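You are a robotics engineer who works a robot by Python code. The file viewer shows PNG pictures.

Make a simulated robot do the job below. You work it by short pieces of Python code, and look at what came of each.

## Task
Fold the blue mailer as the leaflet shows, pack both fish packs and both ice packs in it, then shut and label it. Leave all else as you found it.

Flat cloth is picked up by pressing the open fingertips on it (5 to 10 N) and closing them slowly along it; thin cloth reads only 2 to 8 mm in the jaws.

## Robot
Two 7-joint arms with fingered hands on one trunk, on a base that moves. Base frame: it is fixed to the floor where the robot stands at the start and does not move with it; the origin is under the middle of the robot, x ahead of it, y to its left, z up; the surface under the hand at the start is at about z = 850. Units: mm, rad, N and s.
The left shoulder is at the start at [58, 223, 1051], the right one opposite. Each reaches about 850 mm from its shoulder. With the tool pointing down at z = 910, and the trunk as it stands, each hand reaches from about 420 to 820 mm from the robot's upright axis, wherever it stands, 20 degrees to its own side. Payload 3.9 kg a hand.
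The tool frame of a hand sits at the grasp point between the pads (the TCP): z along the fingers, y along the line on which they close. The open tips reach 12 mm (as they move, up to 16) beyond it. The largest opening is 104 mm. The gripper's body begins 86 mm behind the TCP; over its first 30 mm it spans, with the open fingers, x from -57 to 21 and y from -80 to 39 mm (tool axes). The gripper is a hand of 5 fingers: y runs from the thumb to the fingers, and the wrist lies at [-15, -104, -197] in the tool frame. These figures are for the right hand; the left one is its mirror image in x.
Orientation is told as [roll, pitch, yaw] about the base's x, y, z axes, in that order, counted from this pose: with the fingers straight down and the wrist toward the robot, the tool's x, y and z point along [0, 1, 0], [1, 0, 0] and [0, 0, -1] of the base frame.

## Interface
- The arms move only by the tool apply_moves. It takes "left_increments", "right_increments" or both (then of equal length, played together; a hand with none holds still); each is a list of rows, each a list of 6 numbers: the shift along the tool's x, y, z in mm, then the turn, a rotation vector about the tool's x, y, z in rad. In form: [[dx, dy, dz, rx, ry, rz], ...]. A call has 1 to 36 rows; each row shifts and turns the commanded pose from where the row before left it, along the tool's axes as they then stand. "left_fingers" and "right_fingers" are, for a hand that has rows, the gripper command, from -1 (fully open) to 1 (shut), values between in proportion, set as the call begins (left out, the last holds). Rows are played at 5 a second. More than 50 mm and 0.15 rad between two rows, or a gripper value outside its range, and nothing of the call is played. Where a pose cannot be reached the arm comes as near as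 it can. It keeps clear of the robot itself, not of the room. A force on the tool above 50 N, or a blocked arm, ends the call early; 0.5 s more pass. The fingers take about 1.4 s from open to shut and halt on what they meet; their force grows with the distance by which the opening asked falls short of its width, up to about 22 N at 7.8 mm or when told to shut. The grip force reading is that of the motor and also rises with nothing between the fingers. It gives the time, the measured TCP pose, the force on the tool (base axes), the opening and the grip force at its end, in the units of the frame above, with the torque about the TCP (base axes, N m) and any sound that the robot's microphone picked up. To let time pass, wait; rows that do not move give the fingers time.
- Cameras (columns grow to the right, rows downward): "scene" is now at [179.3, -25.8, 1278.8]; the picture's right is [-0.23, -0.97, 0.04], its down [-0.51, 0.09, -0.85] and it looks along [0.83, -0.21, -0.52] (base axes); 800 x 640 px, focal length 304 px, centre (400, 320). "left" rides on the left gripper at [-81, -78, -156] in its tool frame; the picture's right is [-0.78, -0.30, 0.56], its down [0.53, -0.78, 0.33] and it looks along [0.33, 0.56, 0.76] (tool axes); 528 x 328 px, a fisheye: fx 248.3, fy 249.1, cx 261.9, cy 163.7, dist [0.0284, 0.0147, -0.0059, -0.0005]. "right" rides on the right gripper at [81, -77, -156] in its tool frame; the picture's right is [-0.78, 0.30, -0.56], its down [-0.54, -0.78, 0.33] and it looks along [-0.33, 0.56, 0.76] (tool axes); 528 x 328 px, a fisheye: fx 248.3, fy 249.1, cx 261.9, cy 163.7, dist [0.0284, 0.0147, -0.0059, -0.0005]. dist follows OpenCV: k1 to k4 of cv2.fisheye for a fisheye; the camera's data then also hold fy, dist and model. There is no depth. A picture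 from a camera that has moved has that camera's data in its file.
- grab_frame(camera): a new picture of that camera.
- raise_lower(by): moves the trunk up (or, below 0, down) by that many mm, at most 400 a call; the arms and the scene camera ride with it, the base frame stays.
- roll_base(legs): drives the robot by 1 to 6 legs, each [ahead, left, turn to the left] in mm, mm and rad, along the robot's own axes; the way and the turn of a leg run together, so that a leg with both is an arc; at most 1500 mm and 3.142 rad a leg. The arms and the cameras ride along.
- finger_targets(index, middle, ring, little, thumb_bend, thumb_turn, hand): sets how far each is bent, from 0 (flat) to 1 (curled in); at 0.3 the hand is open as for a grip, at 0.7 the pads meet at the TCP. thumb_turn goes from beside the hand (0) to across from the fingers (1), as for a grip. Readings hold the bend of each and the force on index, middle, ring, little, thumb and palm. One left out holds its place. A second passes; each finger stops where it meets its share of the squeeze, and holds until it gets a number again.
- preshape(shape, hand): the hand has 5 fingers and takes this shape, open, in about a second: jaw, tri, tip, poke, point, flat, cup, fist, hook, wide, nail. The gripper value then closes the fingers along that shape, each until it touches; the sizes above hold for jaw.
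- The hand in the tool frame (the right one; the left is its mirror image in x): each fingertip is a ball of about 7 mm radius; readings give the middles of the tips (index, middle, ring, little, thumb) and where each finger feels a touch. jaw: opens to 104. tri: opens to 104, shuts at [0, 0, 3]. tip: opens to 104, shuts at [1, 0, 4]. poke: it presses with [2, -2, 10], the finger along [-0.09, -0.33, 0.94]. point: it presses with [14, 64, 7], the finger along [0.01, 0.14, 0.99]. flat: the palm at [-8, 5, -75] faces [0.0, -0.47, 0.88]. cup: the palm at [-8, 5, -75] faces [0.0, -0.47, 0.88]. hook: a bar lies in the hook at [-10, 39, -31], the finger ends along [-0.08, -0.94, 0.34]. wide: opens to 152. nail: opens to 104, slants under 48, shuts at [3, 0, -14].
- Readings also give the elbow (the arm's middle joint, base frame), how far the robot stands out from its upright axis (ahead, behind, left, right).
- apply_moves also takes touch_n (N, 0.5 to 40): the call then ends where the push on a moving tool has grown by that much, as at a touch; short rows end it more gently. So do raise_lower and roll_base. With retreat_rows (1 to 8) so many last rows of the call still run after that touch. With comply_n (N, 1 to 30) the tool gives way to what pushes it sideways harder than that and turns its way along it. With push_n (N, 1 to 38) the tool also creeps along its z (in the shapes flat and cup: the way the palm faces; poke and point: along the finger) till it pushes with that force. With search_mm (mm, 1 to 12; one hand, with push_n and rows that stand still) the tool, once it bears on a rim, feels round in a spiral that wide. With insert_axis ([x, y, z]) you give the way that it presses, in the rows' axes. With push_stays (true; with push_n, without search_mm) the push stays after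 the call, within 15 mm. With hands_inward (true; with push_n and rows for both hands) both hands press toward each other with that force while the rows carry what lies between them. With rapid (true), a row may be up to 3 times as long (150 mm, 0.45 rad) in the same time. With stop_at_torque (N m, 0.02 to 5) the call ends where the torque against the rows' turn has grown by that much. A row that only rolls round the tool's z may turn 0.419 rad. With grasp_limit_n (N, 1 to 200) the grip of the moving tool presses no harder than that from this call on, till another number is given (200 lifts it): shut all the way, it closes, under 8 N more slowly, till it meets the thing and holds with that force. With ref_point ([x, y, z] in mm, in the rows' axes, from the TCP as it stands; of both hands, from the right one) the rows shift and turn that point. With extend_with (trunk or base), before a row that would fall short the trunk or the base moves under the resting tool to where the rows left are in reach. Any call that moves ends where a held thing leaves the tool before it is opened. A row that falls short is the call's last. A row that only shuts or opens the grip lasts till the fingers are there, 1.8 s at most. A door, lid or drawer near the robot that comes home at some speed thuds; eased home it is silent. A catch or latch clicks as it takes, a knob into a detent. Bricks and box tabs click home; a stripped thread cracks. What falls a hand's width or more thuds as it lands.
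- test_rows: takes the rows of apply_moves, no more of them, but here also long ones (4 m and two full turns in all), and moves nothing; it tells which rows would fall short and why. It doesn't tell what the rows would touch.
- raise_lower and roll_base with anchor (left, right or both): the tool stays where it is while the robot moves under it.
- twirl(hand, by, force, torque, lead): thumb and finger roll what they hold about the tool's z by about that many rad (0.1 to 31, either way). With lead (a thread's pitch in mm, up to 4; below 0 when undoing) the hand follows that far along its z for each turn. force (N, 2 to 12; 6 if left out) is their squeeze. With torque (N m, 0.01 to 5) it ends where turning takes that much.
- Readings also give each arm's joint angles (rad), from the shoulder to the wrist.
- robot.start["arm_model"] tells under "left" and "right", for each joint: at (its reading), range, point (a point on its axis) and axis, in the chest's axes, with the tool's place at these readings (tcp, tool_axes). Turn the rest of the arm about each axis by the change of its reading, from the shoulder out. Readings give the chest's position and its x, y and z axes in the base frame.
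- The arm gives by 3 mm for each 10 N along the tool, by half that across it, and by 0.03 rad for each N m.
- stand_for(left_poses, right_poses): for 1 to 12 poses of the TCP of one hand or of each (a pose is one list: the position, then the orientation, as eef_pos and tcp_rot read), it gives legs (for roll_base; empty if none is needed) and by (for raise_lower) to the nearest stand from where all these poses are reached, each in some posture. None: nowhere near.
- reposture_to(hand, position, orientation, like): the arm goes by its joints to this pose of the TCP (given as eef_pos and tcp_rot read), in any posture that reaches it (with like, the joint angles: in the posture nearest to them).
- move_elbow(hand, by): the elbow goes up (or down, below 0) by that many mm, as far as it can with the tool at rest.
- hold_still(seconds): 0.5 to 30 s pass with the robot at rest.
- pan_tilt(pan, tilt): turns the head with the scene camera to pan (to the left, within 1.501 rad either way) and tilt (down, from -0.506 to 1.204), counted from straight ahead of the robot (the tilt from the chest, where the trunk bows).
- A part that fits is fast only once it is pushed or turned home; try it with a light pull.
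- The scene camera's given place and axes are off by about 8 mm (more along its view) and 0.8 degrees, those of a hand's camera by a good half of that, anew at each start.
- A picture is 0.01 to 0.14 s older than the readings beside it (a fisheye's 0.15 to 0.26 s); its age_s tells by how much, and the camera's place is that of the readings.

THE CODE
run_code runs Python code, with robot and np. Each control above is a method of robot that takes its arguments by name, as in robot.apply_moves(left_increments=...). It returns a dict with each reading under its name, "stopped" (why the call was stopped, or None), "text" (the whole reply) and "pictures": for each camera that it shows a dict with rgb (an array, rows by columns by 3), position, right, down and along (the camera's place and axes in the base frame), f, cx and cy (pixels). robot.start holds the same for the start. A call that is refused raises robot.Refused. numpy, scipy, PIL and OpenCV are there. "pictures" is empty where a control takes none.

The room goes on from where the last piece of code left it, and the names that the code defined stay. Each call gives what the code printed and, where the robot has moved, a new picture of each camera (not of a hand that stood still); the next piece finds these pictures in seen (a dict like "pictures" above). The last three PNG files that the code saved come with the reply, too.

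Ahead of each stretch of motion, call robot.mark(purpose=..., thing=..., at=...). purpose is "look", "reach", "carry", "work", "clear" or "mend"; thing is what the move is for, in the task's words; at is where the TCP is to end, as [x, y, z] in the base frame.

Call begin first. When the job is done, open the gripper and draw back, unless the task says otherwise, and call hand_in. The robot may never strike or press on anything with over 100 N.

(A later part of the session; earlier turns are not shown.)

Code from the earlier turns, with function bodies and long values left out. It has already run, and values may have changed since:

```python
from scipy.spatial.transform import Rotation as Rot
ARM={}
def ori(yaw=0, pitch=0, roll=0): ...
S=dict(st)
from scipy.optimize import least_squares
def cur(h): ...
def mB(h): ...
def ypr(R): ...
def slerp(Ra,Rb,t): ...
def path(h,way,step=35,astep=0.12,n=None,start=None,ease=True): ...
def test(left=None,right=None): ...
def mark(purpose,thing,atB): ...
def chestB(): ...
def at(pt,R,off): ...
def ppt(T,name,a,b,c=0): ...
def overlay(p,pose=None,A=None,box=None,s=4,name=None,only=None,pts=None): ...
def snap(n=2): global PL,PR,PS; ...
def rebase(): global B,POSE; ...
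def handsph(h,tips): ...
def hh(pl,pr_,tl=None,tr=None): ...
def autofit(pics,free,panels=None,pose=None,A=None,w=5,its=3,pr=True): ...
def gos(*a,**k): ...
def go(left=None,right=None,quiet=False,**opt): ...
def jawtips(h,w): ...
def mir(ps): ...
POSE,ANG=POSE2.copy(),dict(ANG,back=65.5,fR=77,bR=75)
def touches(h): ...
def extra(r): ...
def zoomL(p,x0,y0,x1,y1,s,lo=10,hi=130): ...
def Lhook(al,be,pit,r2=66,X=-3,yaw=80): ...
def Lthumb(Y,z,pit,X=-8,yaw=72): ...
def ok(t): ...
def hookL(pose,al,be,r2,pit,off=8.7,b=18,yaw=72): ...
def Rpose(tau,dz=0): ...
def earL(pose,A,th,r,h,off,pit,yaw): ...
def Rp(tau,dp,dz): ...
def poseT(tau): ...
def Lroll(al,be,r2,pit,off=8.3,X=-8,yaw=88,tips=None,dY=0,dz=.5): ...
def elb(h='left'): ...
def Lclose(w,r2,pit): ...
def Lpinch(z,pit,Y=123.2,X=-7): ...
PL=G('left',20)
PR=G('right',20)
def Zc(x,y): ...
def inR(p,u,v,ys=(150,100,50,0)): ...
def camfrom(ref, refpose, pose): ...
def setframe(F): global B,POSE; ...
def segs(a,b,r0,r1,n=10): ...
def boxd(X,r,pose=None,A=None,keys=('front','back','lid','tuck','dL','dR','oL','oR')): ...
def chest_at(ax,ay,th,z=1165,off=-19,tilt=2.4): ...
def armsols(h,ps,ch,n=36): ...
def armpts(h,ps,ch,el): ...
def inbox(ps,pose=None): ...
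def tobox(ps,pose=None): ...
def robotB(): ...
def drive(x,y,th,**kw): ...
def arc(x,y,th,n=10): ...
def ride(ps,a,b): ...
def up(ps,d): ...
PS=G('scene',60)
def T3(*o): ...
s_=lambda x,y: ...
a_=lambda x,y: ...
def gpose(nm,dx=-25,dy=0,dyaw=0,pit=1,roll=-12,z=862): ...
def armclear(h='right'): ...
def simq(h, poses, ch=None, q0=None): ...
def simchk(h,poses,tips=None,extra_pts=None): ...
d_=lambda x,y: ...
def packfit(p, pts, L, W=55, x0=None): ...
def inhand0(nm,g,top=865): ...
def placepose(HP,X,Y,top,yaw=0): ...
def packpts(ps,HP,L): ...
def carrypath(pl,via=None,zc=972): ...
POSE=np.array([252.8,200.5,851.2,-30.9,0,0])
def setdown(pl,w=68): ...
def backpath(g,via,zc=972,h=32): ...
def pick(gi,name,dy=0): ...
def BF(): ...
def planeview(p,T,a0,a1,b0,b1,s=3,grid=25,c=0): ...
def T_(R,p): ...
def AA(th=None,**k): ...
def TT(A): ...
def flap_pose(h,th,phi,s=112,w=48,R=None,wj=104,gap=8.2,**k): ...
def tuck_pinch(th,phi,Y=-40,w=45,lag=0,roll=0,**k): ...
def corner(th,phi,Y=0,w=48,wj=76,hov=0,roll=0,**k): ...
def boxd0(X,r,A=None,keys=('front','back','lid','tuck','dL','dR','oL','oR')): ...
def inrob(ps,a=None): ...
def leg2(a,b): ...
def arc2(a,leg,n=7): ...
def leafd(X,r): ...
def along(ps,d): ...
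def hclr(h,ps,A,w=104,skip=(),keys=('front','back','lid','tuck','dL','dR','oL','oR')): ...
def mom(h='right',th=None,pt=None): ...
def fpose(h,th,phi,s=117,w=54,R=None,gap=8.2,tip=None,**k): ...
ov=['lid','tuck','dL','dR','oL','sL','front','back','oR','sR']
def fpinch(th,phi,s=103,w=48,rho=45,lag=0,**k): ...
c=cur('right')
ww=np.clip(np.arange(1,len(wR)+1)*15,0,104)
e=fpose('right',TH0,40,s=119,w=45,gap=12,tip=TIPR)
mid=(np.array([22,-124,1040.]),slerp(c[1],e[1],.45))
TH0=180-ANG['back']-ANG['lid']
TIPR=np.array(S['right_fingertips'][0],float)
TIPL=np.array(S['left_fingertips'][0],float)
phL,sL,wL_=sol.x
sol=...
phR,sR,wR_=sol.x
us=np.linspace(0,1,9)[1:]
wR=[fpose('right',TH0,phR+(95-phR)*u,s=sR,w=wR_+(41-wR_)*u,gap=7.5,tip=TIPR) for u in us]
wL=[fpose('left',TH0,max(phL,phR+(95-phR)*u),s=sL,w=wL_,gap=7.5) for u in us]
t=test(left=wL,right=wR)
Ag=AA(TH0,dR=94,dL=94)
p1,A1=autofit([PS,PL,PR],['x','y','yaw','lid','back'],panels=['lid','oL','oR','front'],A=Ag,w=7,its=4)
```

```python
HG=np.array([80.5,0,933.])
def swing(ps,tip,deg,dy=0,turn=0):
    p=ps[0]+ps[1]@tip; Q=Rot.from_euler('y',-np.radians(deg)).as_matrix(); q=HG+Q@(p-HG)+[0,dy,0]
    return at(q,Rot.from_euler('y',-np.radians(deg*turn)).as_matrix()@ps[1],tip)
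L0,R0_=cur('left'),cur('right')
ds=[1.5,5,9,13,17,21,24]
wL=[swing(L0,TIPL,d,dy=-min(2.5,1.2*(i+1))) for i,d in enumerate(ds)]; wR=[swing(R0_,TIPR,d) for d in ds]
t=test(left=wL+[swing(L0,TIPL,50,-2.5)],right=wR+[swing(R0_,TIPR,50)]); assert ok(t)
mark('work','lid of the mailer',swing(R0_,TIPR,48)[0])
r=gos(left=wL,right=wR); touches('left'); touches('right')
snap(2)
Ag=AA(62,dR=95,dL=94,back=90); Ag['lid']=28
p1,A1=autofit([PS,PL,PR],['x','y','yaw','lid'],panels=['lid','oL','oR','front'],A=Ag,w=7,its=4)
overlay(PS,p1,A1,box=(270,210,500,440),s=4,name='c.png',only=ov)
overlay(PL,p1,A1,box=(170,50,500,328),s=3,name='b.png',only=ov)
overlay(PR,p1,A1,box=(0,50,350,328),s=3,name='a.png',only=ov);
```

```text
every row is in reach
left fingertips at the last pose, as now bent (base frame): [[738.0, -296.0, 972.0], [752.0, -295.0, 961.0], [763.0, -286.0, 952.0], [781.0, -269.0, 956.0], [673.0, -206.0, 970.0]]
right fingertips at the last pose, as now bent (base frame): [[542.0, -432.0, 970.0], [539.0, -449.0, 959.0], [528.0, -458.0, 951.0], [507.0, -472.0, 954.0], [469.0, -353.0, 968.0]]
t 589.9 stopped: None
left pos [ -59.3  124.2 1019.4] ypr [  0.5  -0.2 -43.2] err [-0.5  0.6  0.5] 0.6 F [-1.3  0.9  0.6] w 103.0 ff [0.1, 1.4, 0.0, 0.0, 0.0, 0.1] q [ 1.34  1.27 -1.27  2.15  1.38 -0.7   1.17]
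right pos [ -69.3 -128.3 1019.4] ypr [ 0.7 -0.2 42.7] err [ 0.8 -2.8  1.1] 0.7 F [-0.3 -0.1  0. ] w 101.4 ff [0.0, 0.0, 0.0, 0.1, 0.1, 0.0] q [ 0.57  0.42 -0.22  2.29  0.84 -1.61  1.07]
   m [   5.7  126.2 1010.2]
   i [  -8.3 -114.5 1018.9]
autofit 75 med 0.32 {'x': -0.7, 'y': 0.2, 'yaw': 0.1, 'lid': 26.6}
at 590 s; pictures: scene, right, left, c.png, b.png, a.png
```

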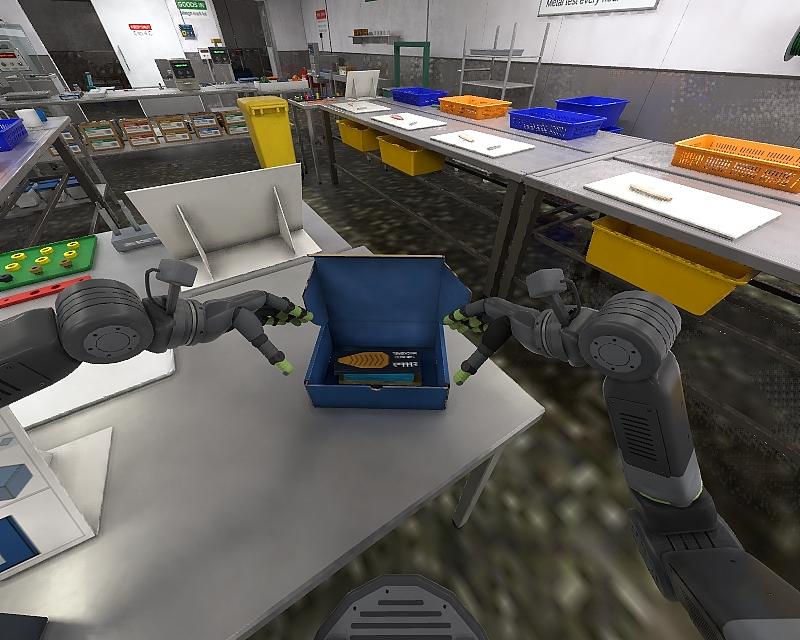

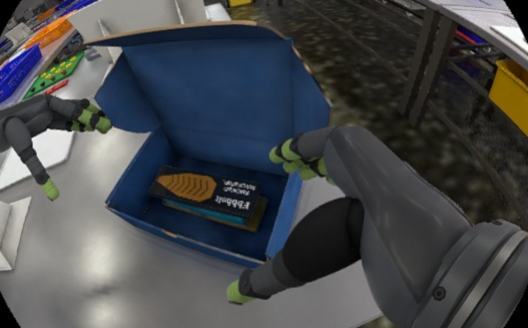

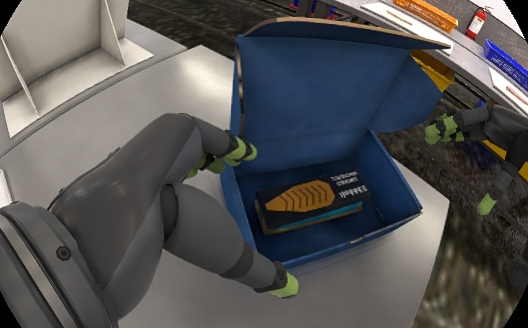

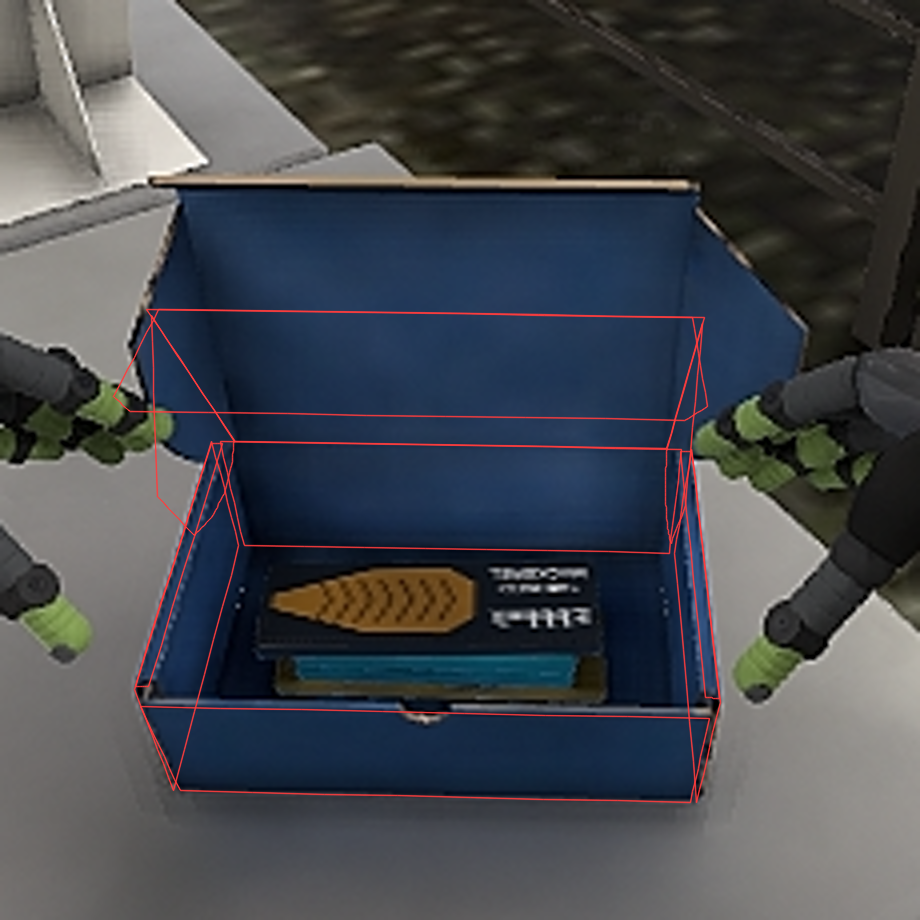

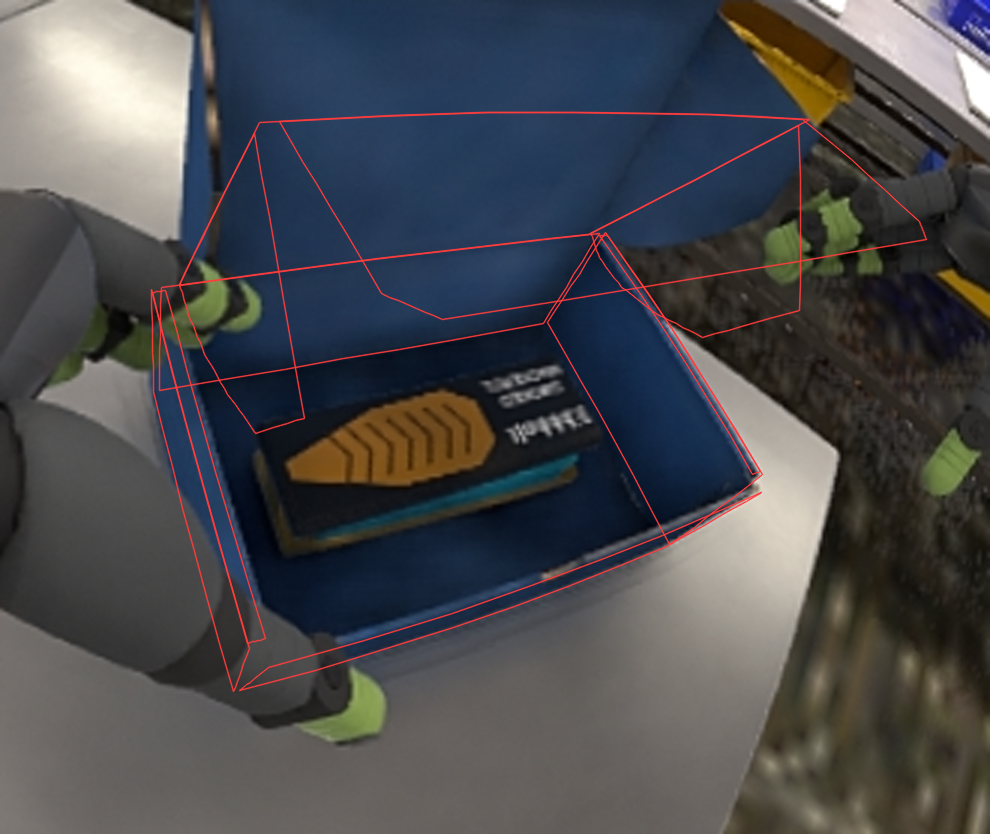

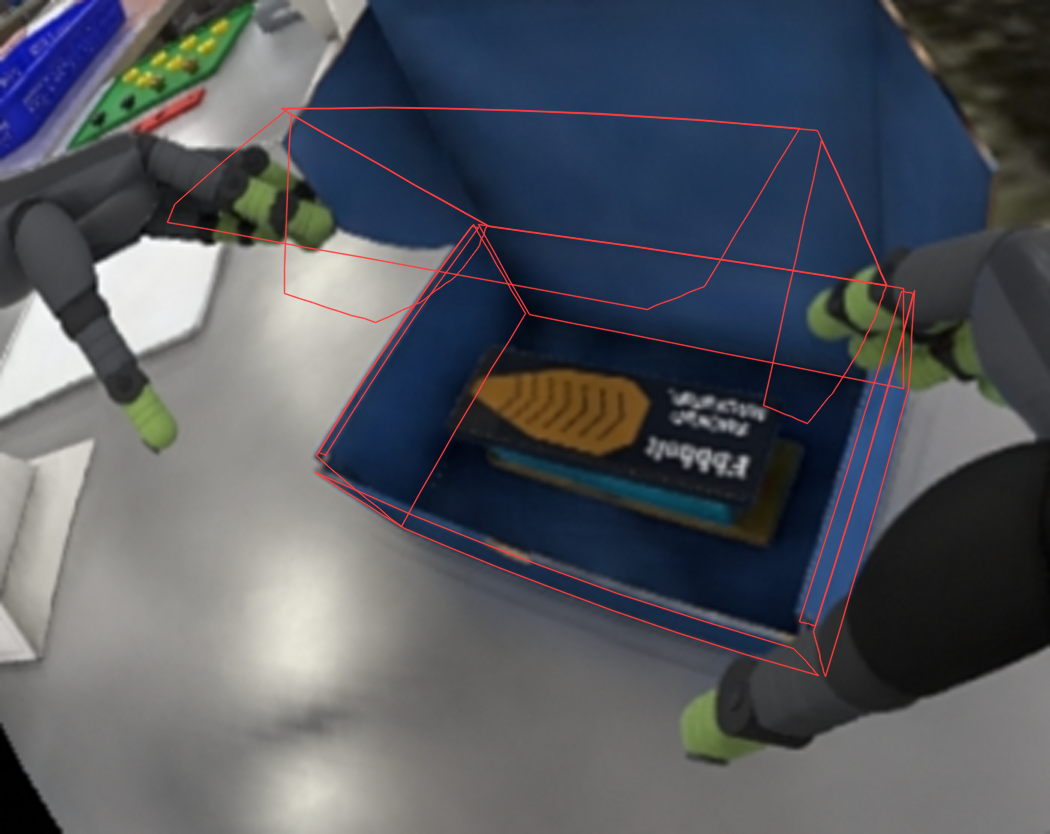

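```python
Ag=AA(89,dR=55,dL=82,back=90); Ag['lid']=1
p1,A1=autofit([PS,PL,PR],['x','y','yaw','lid','back','dR'],panels=['lid','oL','oR','front','dR'],A=Ag,w=7,its=4)
from scipy.optimize import brentq
def lidR(th): return Rot.from_euler('y',-np.radians(90-th)).as_matrix()
def side(h,th,phi,wj=50,s=114,w=48,roll=43,hov=0,turn=1.0,gt=8.5,yaw=None,ret=False):
    T=TT(AA(th,dR=phi)); tp=jawtips('right',wj); pt=ppt(T,'dR',w,s,-gt)
    Rf=lambda y: Rot.from_rotvec(T['lid'][:3,0]*np.radians(y)).as_matrix()@lidR(90-(90-th)*turn)@ori(0,0,roll)
    f=lambda y:(-(at(pt,Rf(y),tp[4])[0]+tp[:3]@Rf(y).T-T['lid'][:3,3])@T['lid'][:3,2]).min()-7.8-hov
    y=brentq(f,5,80) if yaw is None else yaw; ps=at(pt,Rf(y),tp[4])
    if ret: return y
    return ps if h=='right' else mir(ps)
for th in (88,70,55,37):
    ps=side('right',th,95); A=AA(th,dR=95,dL=95); T=TT(A)['lid']; q=(jawtips('right',50)@ps[1].T+ps[0]-T[:3,3])@T[:3,:3]
    C_,rc,nm=handsph('right',jawtips('right',50)); d=boxd0(C_@ps[1].T+ps[0],rc,A); nm=np.array(nm)
    print(th,'yaw',round(side('right',th,95,ret=True)),ps[0].round(),ypr(ps[1]).round(),'wrist',(ps[0]+ps[1]@ARM['right']['wt']).round(),'index in lid',q[0].round(),'mid',q[1].round(),{k:int(d[nm==k].min()) for k in ('index2','index1','ring3','little3','thumb2','thenar','palm')},
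      [round(max(s[0] for s in armsols(h,side(h,th,95),chestB())),2) for h in ('left','right')])
```

```text
autofit 95 med 0.34 {'x': 0.1, 'y': 0.5, 'yaw': 0.7, 'lid': -3.2, 'back': 92.5, 'dR': 55.0}
88 yaw 26 [  56. -107. 1048.] [26.  2. 42.] wrist [  21. -283. 1181.] index in lid [117. -87.  -8.] mid [105. -97. -13.] {'index2': 13, 'index1': 21, 'ring3': 11, 'little3': 24, 'thumb2': 13, 'thenar': 29, 'palm': 25} [np.float64(0.85), np.float64(1.01)]
70 yaw 26 [  22. -107. 1036.] [27. 18. 34.] wrist [ -53. -283. 1151.] index in lid [117. -87.  -8.] mid [105. -97. -13.] {'index2': 13, 'index1': 21, 'ring3': 11, 'little3': 24, 'thumb2': 13, 'thenar': 29, 'palm': 25} [np.float64(0.82), np.float64(0.7)]
55 yaw 26 [  -3. -107. 1018.] [30. 31. 26.] wrist [-105. -283. 1110.] index in lid [117. -87.  -8.] mid [105. -97. -13.] {'index2': 13, 'index1': 21, 'ring3': 11, 'little3': 24, 'thumb2': 13, 'thenar': 29, 'palm': 25} [np.float64(0.62), np.float64(0.5)]
37 yaw 26 [ -25. -107.  988.] [39. 46. 13.] wrist [-150. -283. 1044.] index in lid [117. -87.  -8.] mid [105. -97. -13.] {'index2': 13, 'index1': 21, 'ring3': 11, 'little3': 24, 'thumb2': 13, 'thenar': 29, 'palm': 25} [np.float64(0.5), np.float64(0.39)]
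at 590 s; pictures: none, as the robot has not moved
```

```python
ANG.update(back=91,lid=-0.7,dL=55,dR=55); TH0=180-ANG['back']-ANG['lid']; print(TH0)
YW=side('right',TH0,95,ret=True); print(YW)
def toside(h):
    sg=1 if h=='left' else -1; c=cur(h); pre=side(h,TH0,55,yaw=YW,gt=17,w=50)
    w1=(c[0]+[-2,sg*48,22],c[1]); w2=(np.array([10,sg*200,1068.]),slerp(c[1],pre[1],.4)); w3=(pre[0]+[-4,sg*40,14],slerp(c[1],pre[1],.9))
    return path(h,[w1,w2,w3,pre],n=12)
wL,wR=toside('left'),toside('right')
ww=np.clip(104-np.arange(1,13)*15,50,104)
for h,w_ in (('left',wL),('right',wR)):
    print(h,w_[-1][0].round())
    for fl in (50,60): print([hclr(h,p_,AA(TH0,dL=fl,dR=fl),k)[0] for p_,k in zip(w_,ww)])
t=test(left=wL,right=wR); simchk('left',wL,jawtips('left',50)); simchk('right',wR,jawtips('right',50))
for ps in (wL[3],wL[6],wL[-1],side('left',88,95),side('left',60,95),side('left',37,95)):
    ds=[]
    for mg,q,el in armsols('left',ps,chestB(),48):
        A_,r_=armpts('left',ps,chestB(),el); ds.append(leafd(A_,r_).min())
    print(int(min(ds)),end=' ')
```

```text
89.7
25.722964013393067
left [  77.  145. 1049.]
[11, 18, 27, 17, 12, 16, 27, 32, 27, 23, 9, 3]
[5, 14, 26, 21, 19, 28, 37, 40, 39, 35, 19, 11]
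right [  77. -145. 1049.]
[22, 30, 36, 24, 15, 14, 26, 32, 27, 24, 10, 3]
[17, 25, 35, 26, 21, 26, 37, 40, 39, 36, 20, 11]
every row is in reach
left fingertips at the last pose, as now bent (base frame): [[836.0, -422.0, 1050.0], [849.0, -425.0, 1039.0], [863.0, -421.0, 1029.0], [887.0, -414.0, 1034.0], [816.0, -311.0, 1047.0]]
right fingertips at the last pose, as now bent (base frame): [[657.0, -567.0, 1051.0], [653.0, -579.0, 1039.0], [647.0, -592.0, 1031.0], [635.0, -613.0, 1034.0], [549.0, -522.0, 1047.0]]
  sim min: arm-leaf 24 arm-box 160 hand-leaf 102 hand-box 6 margin 38 low 1054 at [ 7 11  3 11  0  2] of 12 end elbow [-245.  393. 1138.]
  sim min: arm-leaf 679 arm-box 145 hand-leaf 561 hand-box 6 margin 22 low 848 at [11 11  0 11  0  0] of 12 end elbow [-197. -361. 1006.]
17 10 29 23 16 33
at 590 s; pictures: scene
```

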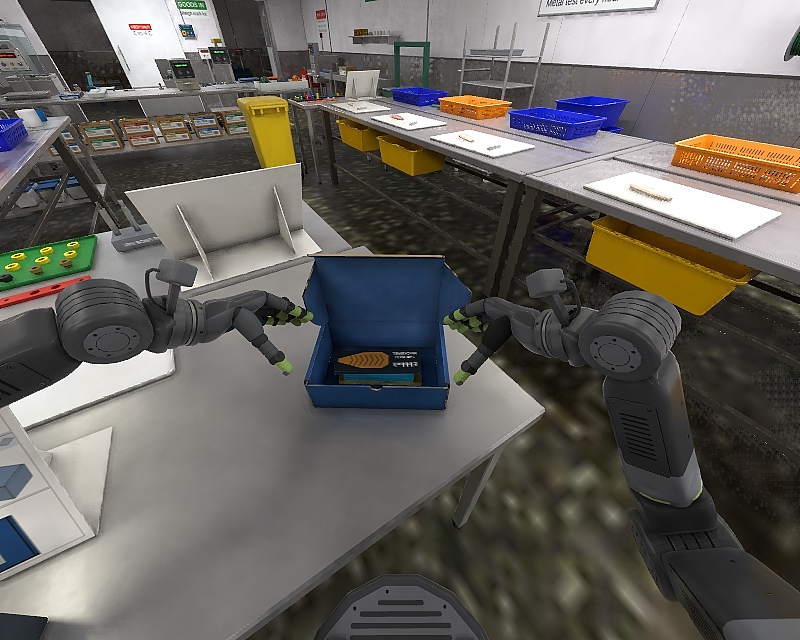

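```python
assert ok(t)
mark('mend','lid of the mailer',wR[-1][0])
r=gos(left=wL,right=wR,left_fingers=1-50/52,right_fingers=1-50/52); armclear('left'); armclear('right')
print(np.array(S['left_fingertips']).round(1)); print(np.array(S['right_fingertips']).round(1)); print(jawtips('right',50))
snap(2)
Ag=AA(TH0)
p1,A1=autofit([PS,PL,PR],['x','y','yaw','lid','back','dR','dL'],panels=['lid','oL','oR','front','dR','dL'],A=Ag,w=7,its=4)
overlay(PS,p1,A1,box=(270,210,500,440),s=4,name='c.png',only=ov);
```

```text
t 593.6 stopped: None
left pos [  78.6  146.  1047.6] ypr [-25.7   0.3 -42.9] err [ 1.4  1.2 -1.4] 0.1 F [-0.1 -0.3  0. ] w 50.0 ff [0.0, 0.0, 0.0, 0.0, 0.0, 0.1] q [ 1.46  0.77 -1.18  1.15  2.09 -1.17  0.03]
right pos [  78.2 -145.9 1050.5] ypr [26.3  0.3 43. ] err [ 0.9 -1.1  1.5] 0.6 F [ 0.1 -0.7  0.2] w 49.8 ff [0.0, 0.0, 0.0, 0.0, 0.0, 0.1] q [ 1.05  0.33 -0.26  1.34  1.25 -1.57  0.31]
elbow [-248.  390. 1127.] arm leaf 39 box 160 | hand leaf 211 box 8
elbow [-197. -372. 1007.] arm leaf 683 box 149 | hand leaf 637 box 9
[[ -6.   30.6   3.5]
 [ 10.3  33.4   5.3]
 [ 27.3  32.8   0.7]
 [ 42.6  35.4 -11. ]
 [ -0.4 -33.1   3.6]]
[[  6.1  31.5   3.8]
 [-10.3  31.5   4.1]
 [-27.   32.6   1.1]
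 [-42.3  35.3 -11.9]
 [  0.  -32.3   2.8]]
[[  6.    32.     3.52]
 [-11.    32.     4.  ]
 [-27.48  33.     0.  ]
 [-42.48  32.6  -15.37]
 [  0.   -33.     2.52]]
autofit 158 med 0.26 {'x': 1.7, 'y': 0.1, 'yaw': 0.5, 'lid': -0.5, 'back': 90.8, 'dR': 59.4, 'dL': 52.6}
at 594 s; pictures: scene, right, left, c.png
```

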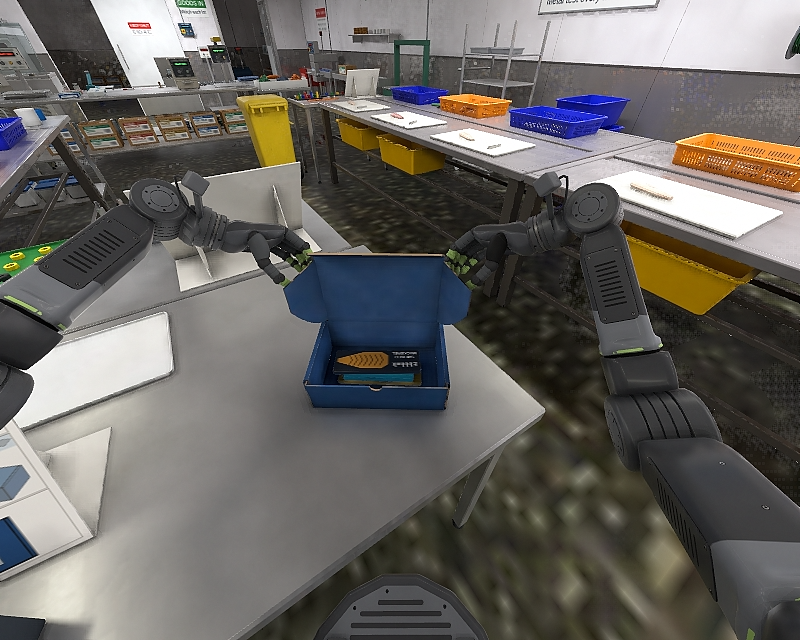

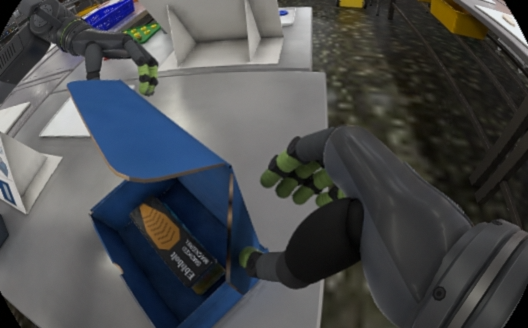

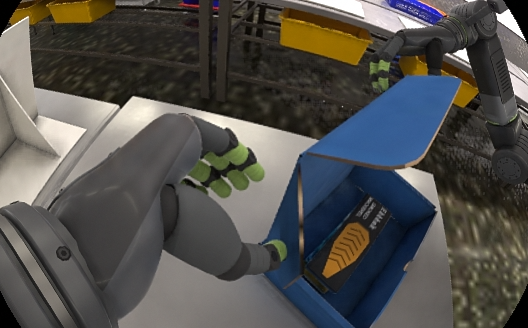

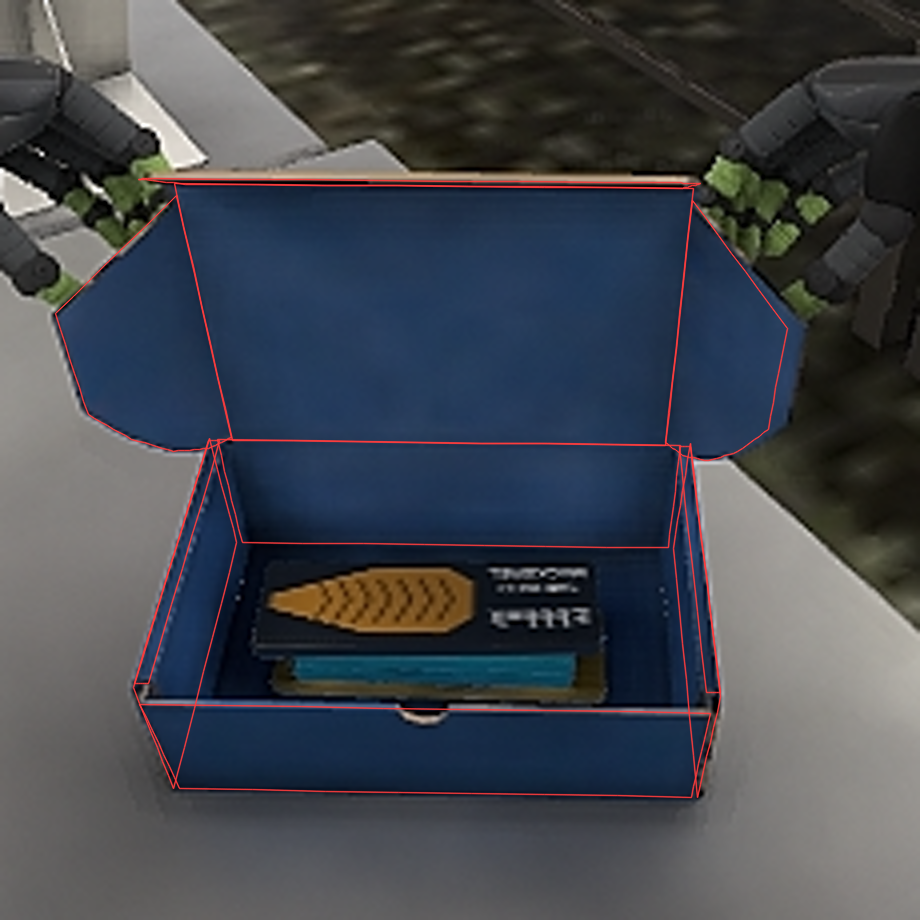

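```python
POSE[:4]=[1.0,0.2,851.2,0.5]; ANG.update(back=91,lid=-0.7); rebase()
def sidep(h,th,ph,**k): return side(h,th,ph,yaw=YW,**k)
seq=[(TH0,55,12,50,114),(TH0,62,8.5,49,114),(TH0,72,8.5,48,114),(TH0,82,8.5,48,114),(TH0,91,8.5,48,114),(TH0-1,96,8.5,48,114),(86,96,8.5,48,113.5),(82,96,8.5,48,112.5),(78,96,8.5,48,112),(74,96,8.5,48,111.5),(71,96,8.5,48,111)]
wL=[sidep('left',a,b,gt=g,w=w_,s=s_) for a,b,g,w_,s_ in seq]; wR=[sidep('right',a,b,gt=g,w=w_,s=s_) for a,b,g,w_,s_ in seq]
t=test(left=wL,right=wR); assert ok(t)
mark('work','lid of the mailer',sidep('right',37,95)[0])
r=gos(left=wL,right=wR); touches('left'); touches('right')
snap(2)
Ag=AA(72,dR=95,dL=95)
p1,A1=autofit([PS,PL,PR],['x','y','yaw','lid'],panels=['lid','oL','oR','front'],A=Ag,w=7,its=4)
overlay(PS,p1,A1,box=(270,210,500,440),s=4,name='c.png',only=ov)
overlay(PL,p1,A1,box=(200,70,528,328),s=3,name='b.png',only=ov)
overlay(PR,p1,A1,box=(0,70,330,328),s=3,name='a.png',only=ov);
```

```text
B [ 669.08 -398.45    0.  ] -51.1
every row is in reach
left fingertips at the last pose, as now bent (base frame): [[767.0, -382.0, 1043.0], [781.0, -383.0, 1034.0], [797.0, -382.0, 1027.0], [817.0, -379.0, 1030.0], [759.0, -321.0, 1022.0]]
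right fingertips at the last pose, as now bent (base frame): [[632.0, -490.0, 1044.0], [629.0, -504.0, 1034.0], [626.0, -519.0, 1028.0], [619.0, -537.0, 1031.0], [573.0, -471.0, 1022.0]]
t 596.3 stopped: None
left pos [  24.1  106.1 1034.9] ypr [-26.8  17.1 -34.4] err [-0.5  0.4  0.9] 0.3 F [1.5 1.6 2. ] w 50.2 ff [0.7, 0.0, 0.0, 0.0, 1.6, 0.1] q [ 1.31  1.   -1.16  1.7   1.93 -0.73  0.08]
right pos [  23.6 -106.9 1036.7] ypr [27.9 17.  34.6] err [-1.1 -1.2  2.7] 0.9 F [ 0.6 -1.1  0.5] w 50.3 ff [0.3, 0.0, 0.0, 0.0, 1.4, 0.0] q [ 0.79  0.34 -0.24  1.78  1.13 -1.38  0.27]
   i [  42.9   85.2 1041.7]   T [  -3.5  110.9 1022.7]
   i [  42.4  -86.7 1044.8]   T [  -4.8 -113.1 1025.4]
autofit 83 med 0.37 {'x': 0.5, 'y': -1.0, 'yaw': -0.0, 'lid': 16.6}
at 597 s; pictures: scene, right, left, c.png, b.png, a.png
```

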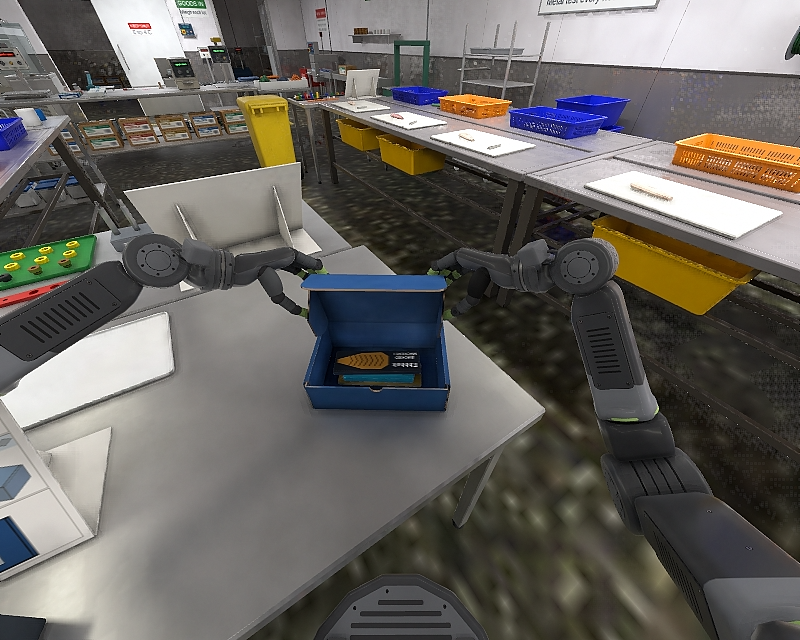

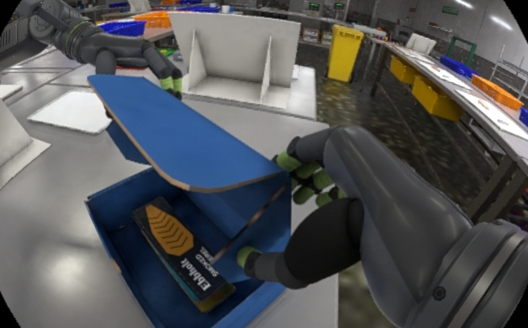

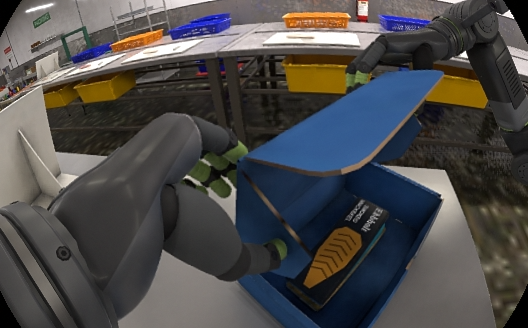

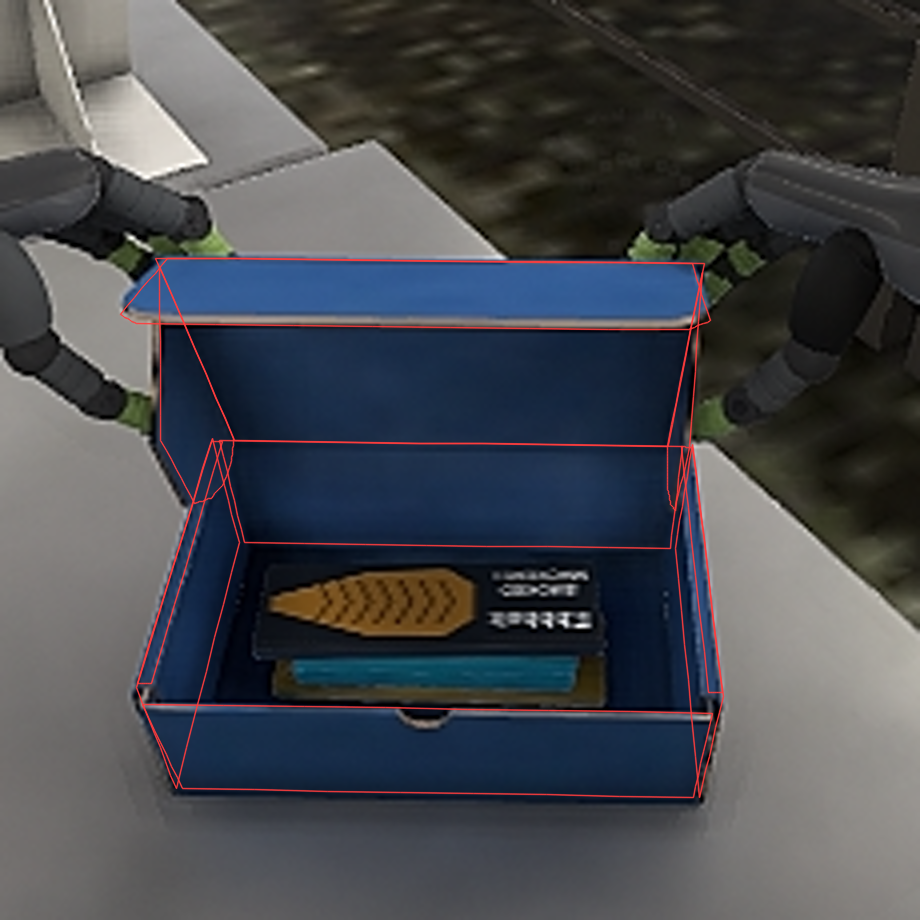

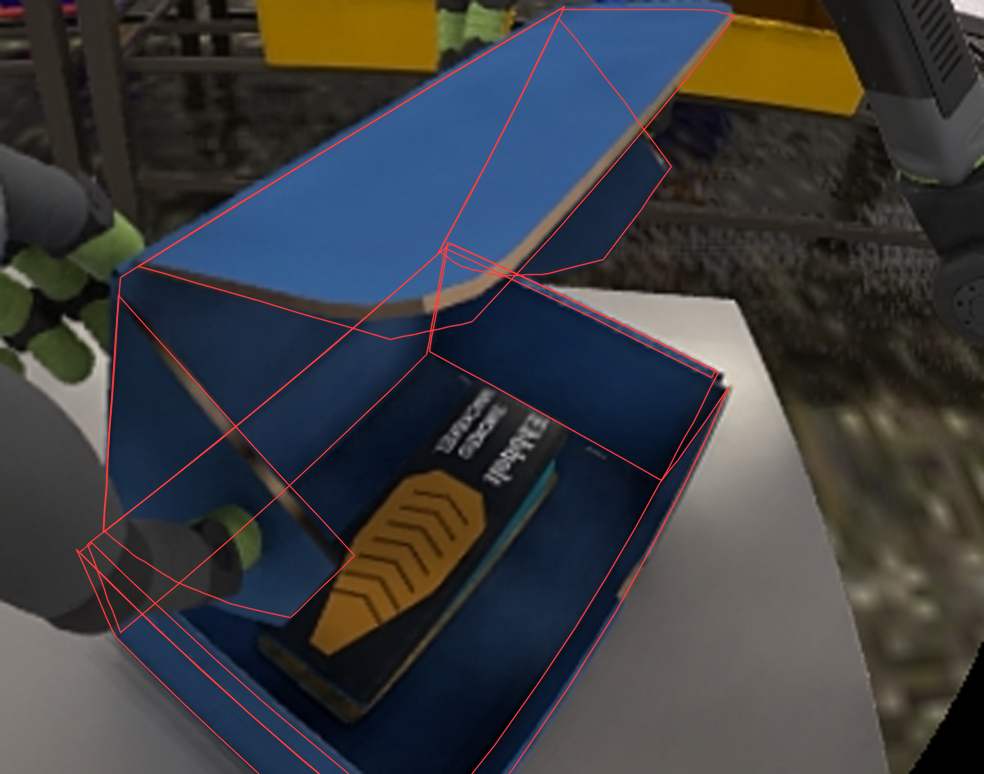

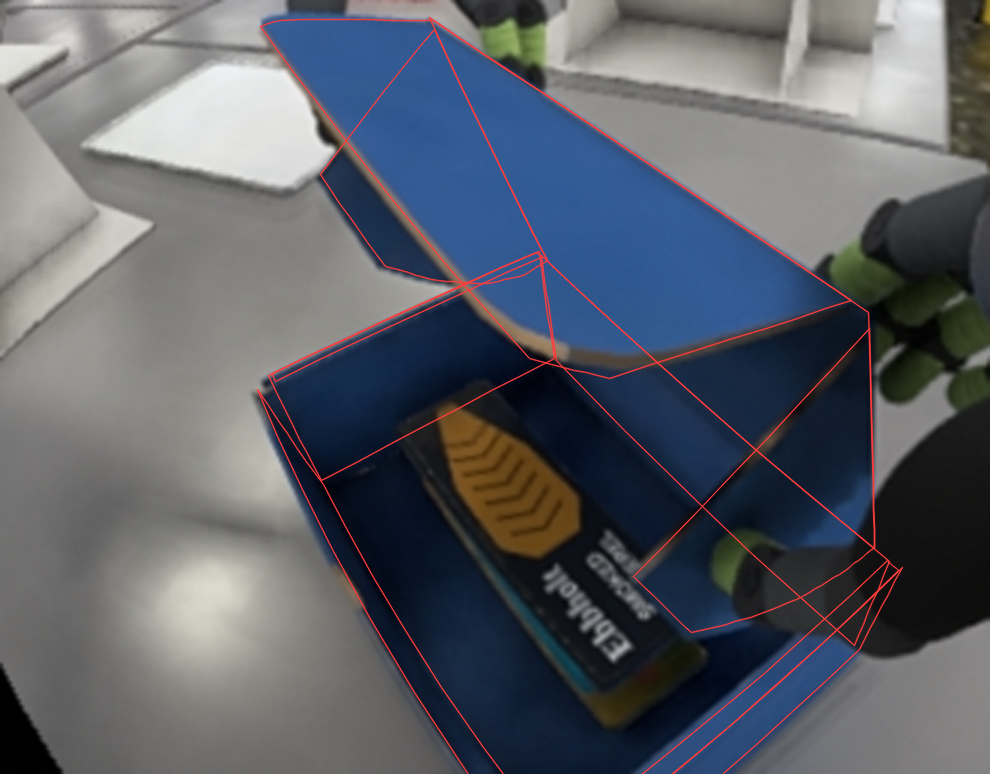

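```python
ths=[68,64,59,54,49,44,40,37]
wL=[sidep('left',a,96,s=111) for a in ths]; wR=[sidep('right',a,96,s=111) for a in ths]
t=test(left=wL,right=wR); assert ok(t)
print(hclr('right',wR[-1],AA(37),50,keys=('oR','front')))
r=go(left=wL,right=wR,touch_n=9); touches('left'); touches('right'); armclear('left')
snap(2)
Ag=AA(38,dR=95,dL=95)
p1,A1=autofit([PS,PL,PR],['x','y','yaw','lid'],panels=['lid','oL','oR','front'],A=Ag,w=7,its=4)
overlay(PS,p1,A1,box=(270,210,500,440),s=4,name='c.png',only=ov)
overlay(PL,p1,A1,box=(200,0,528,328),s=3,name='b.png',only=ov)
overlay(PR,p1,A1,box=(0,0,330,328),s=3,name='a.png',only=ov);
```

```text
every row is in reach
left fingertips at the last pose, as now bent (base frame): [[731.0, -339.0, 1007.0], [748.0, -342.0, 1006.0], [765.0, -343.0, 1005.0], [783.0, -337.0, 1013.0], [736.0, -294.0, 961.0]]
right fingertips at the last pose, as now bent (base frame): [[596.0, -446.0, 1008.0], [595.0, -463.0, 1005.0], [593.0, -479.0, 1006.0], [584.0, -496.0, 1013.0], [550.0, -442.0, 960.0]]
(19, np.str_('thumb3'))
t 599.8 stopped: None
left pos [-23.7 107.6 986.1] ypr [-38.6  45.9 -12.8] err [-1.3  1.9 -0.5] 0.3 F [0.4 2.1 2.7] w 47.5 ff [1.2, 0.1, 0.0, 0.0, 1.7, 0.0] q [ 0.69  1.14 -0.84  2.01  2.05 -0.18 -0.71]
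right pos [ -24.9 -109.3  988. ] ypr [39.6 45.7 13.1] err [-2.4 -3.6  1.4] 1.0 F [-1.  -1.1  0.5] w 49.2 ff [0.9, 0.1, 0.0, 0.0, 1.6, 0.1] q [ 0.32  0.38 -0.19  2.1   1.08 -0.87 -0.25]
   i [ -12.7   86.9 1002.4]   T [-39.  113.6 960.8]
   i [ -14.   -89.2 1003.3]   T [ -41.4 -115.9  961.8]
elbow [-390.  467. 1049.] arm leaf 38 box 156 | hand leaf 115 box 2
autofit 109 med 0.42 {'x': -3.6, 'y': -0.9, 'yaw': -0.2, 'lid': 50.2}
at 600 s; pictures: scene, right, left, c.png, b.png, a.png
```

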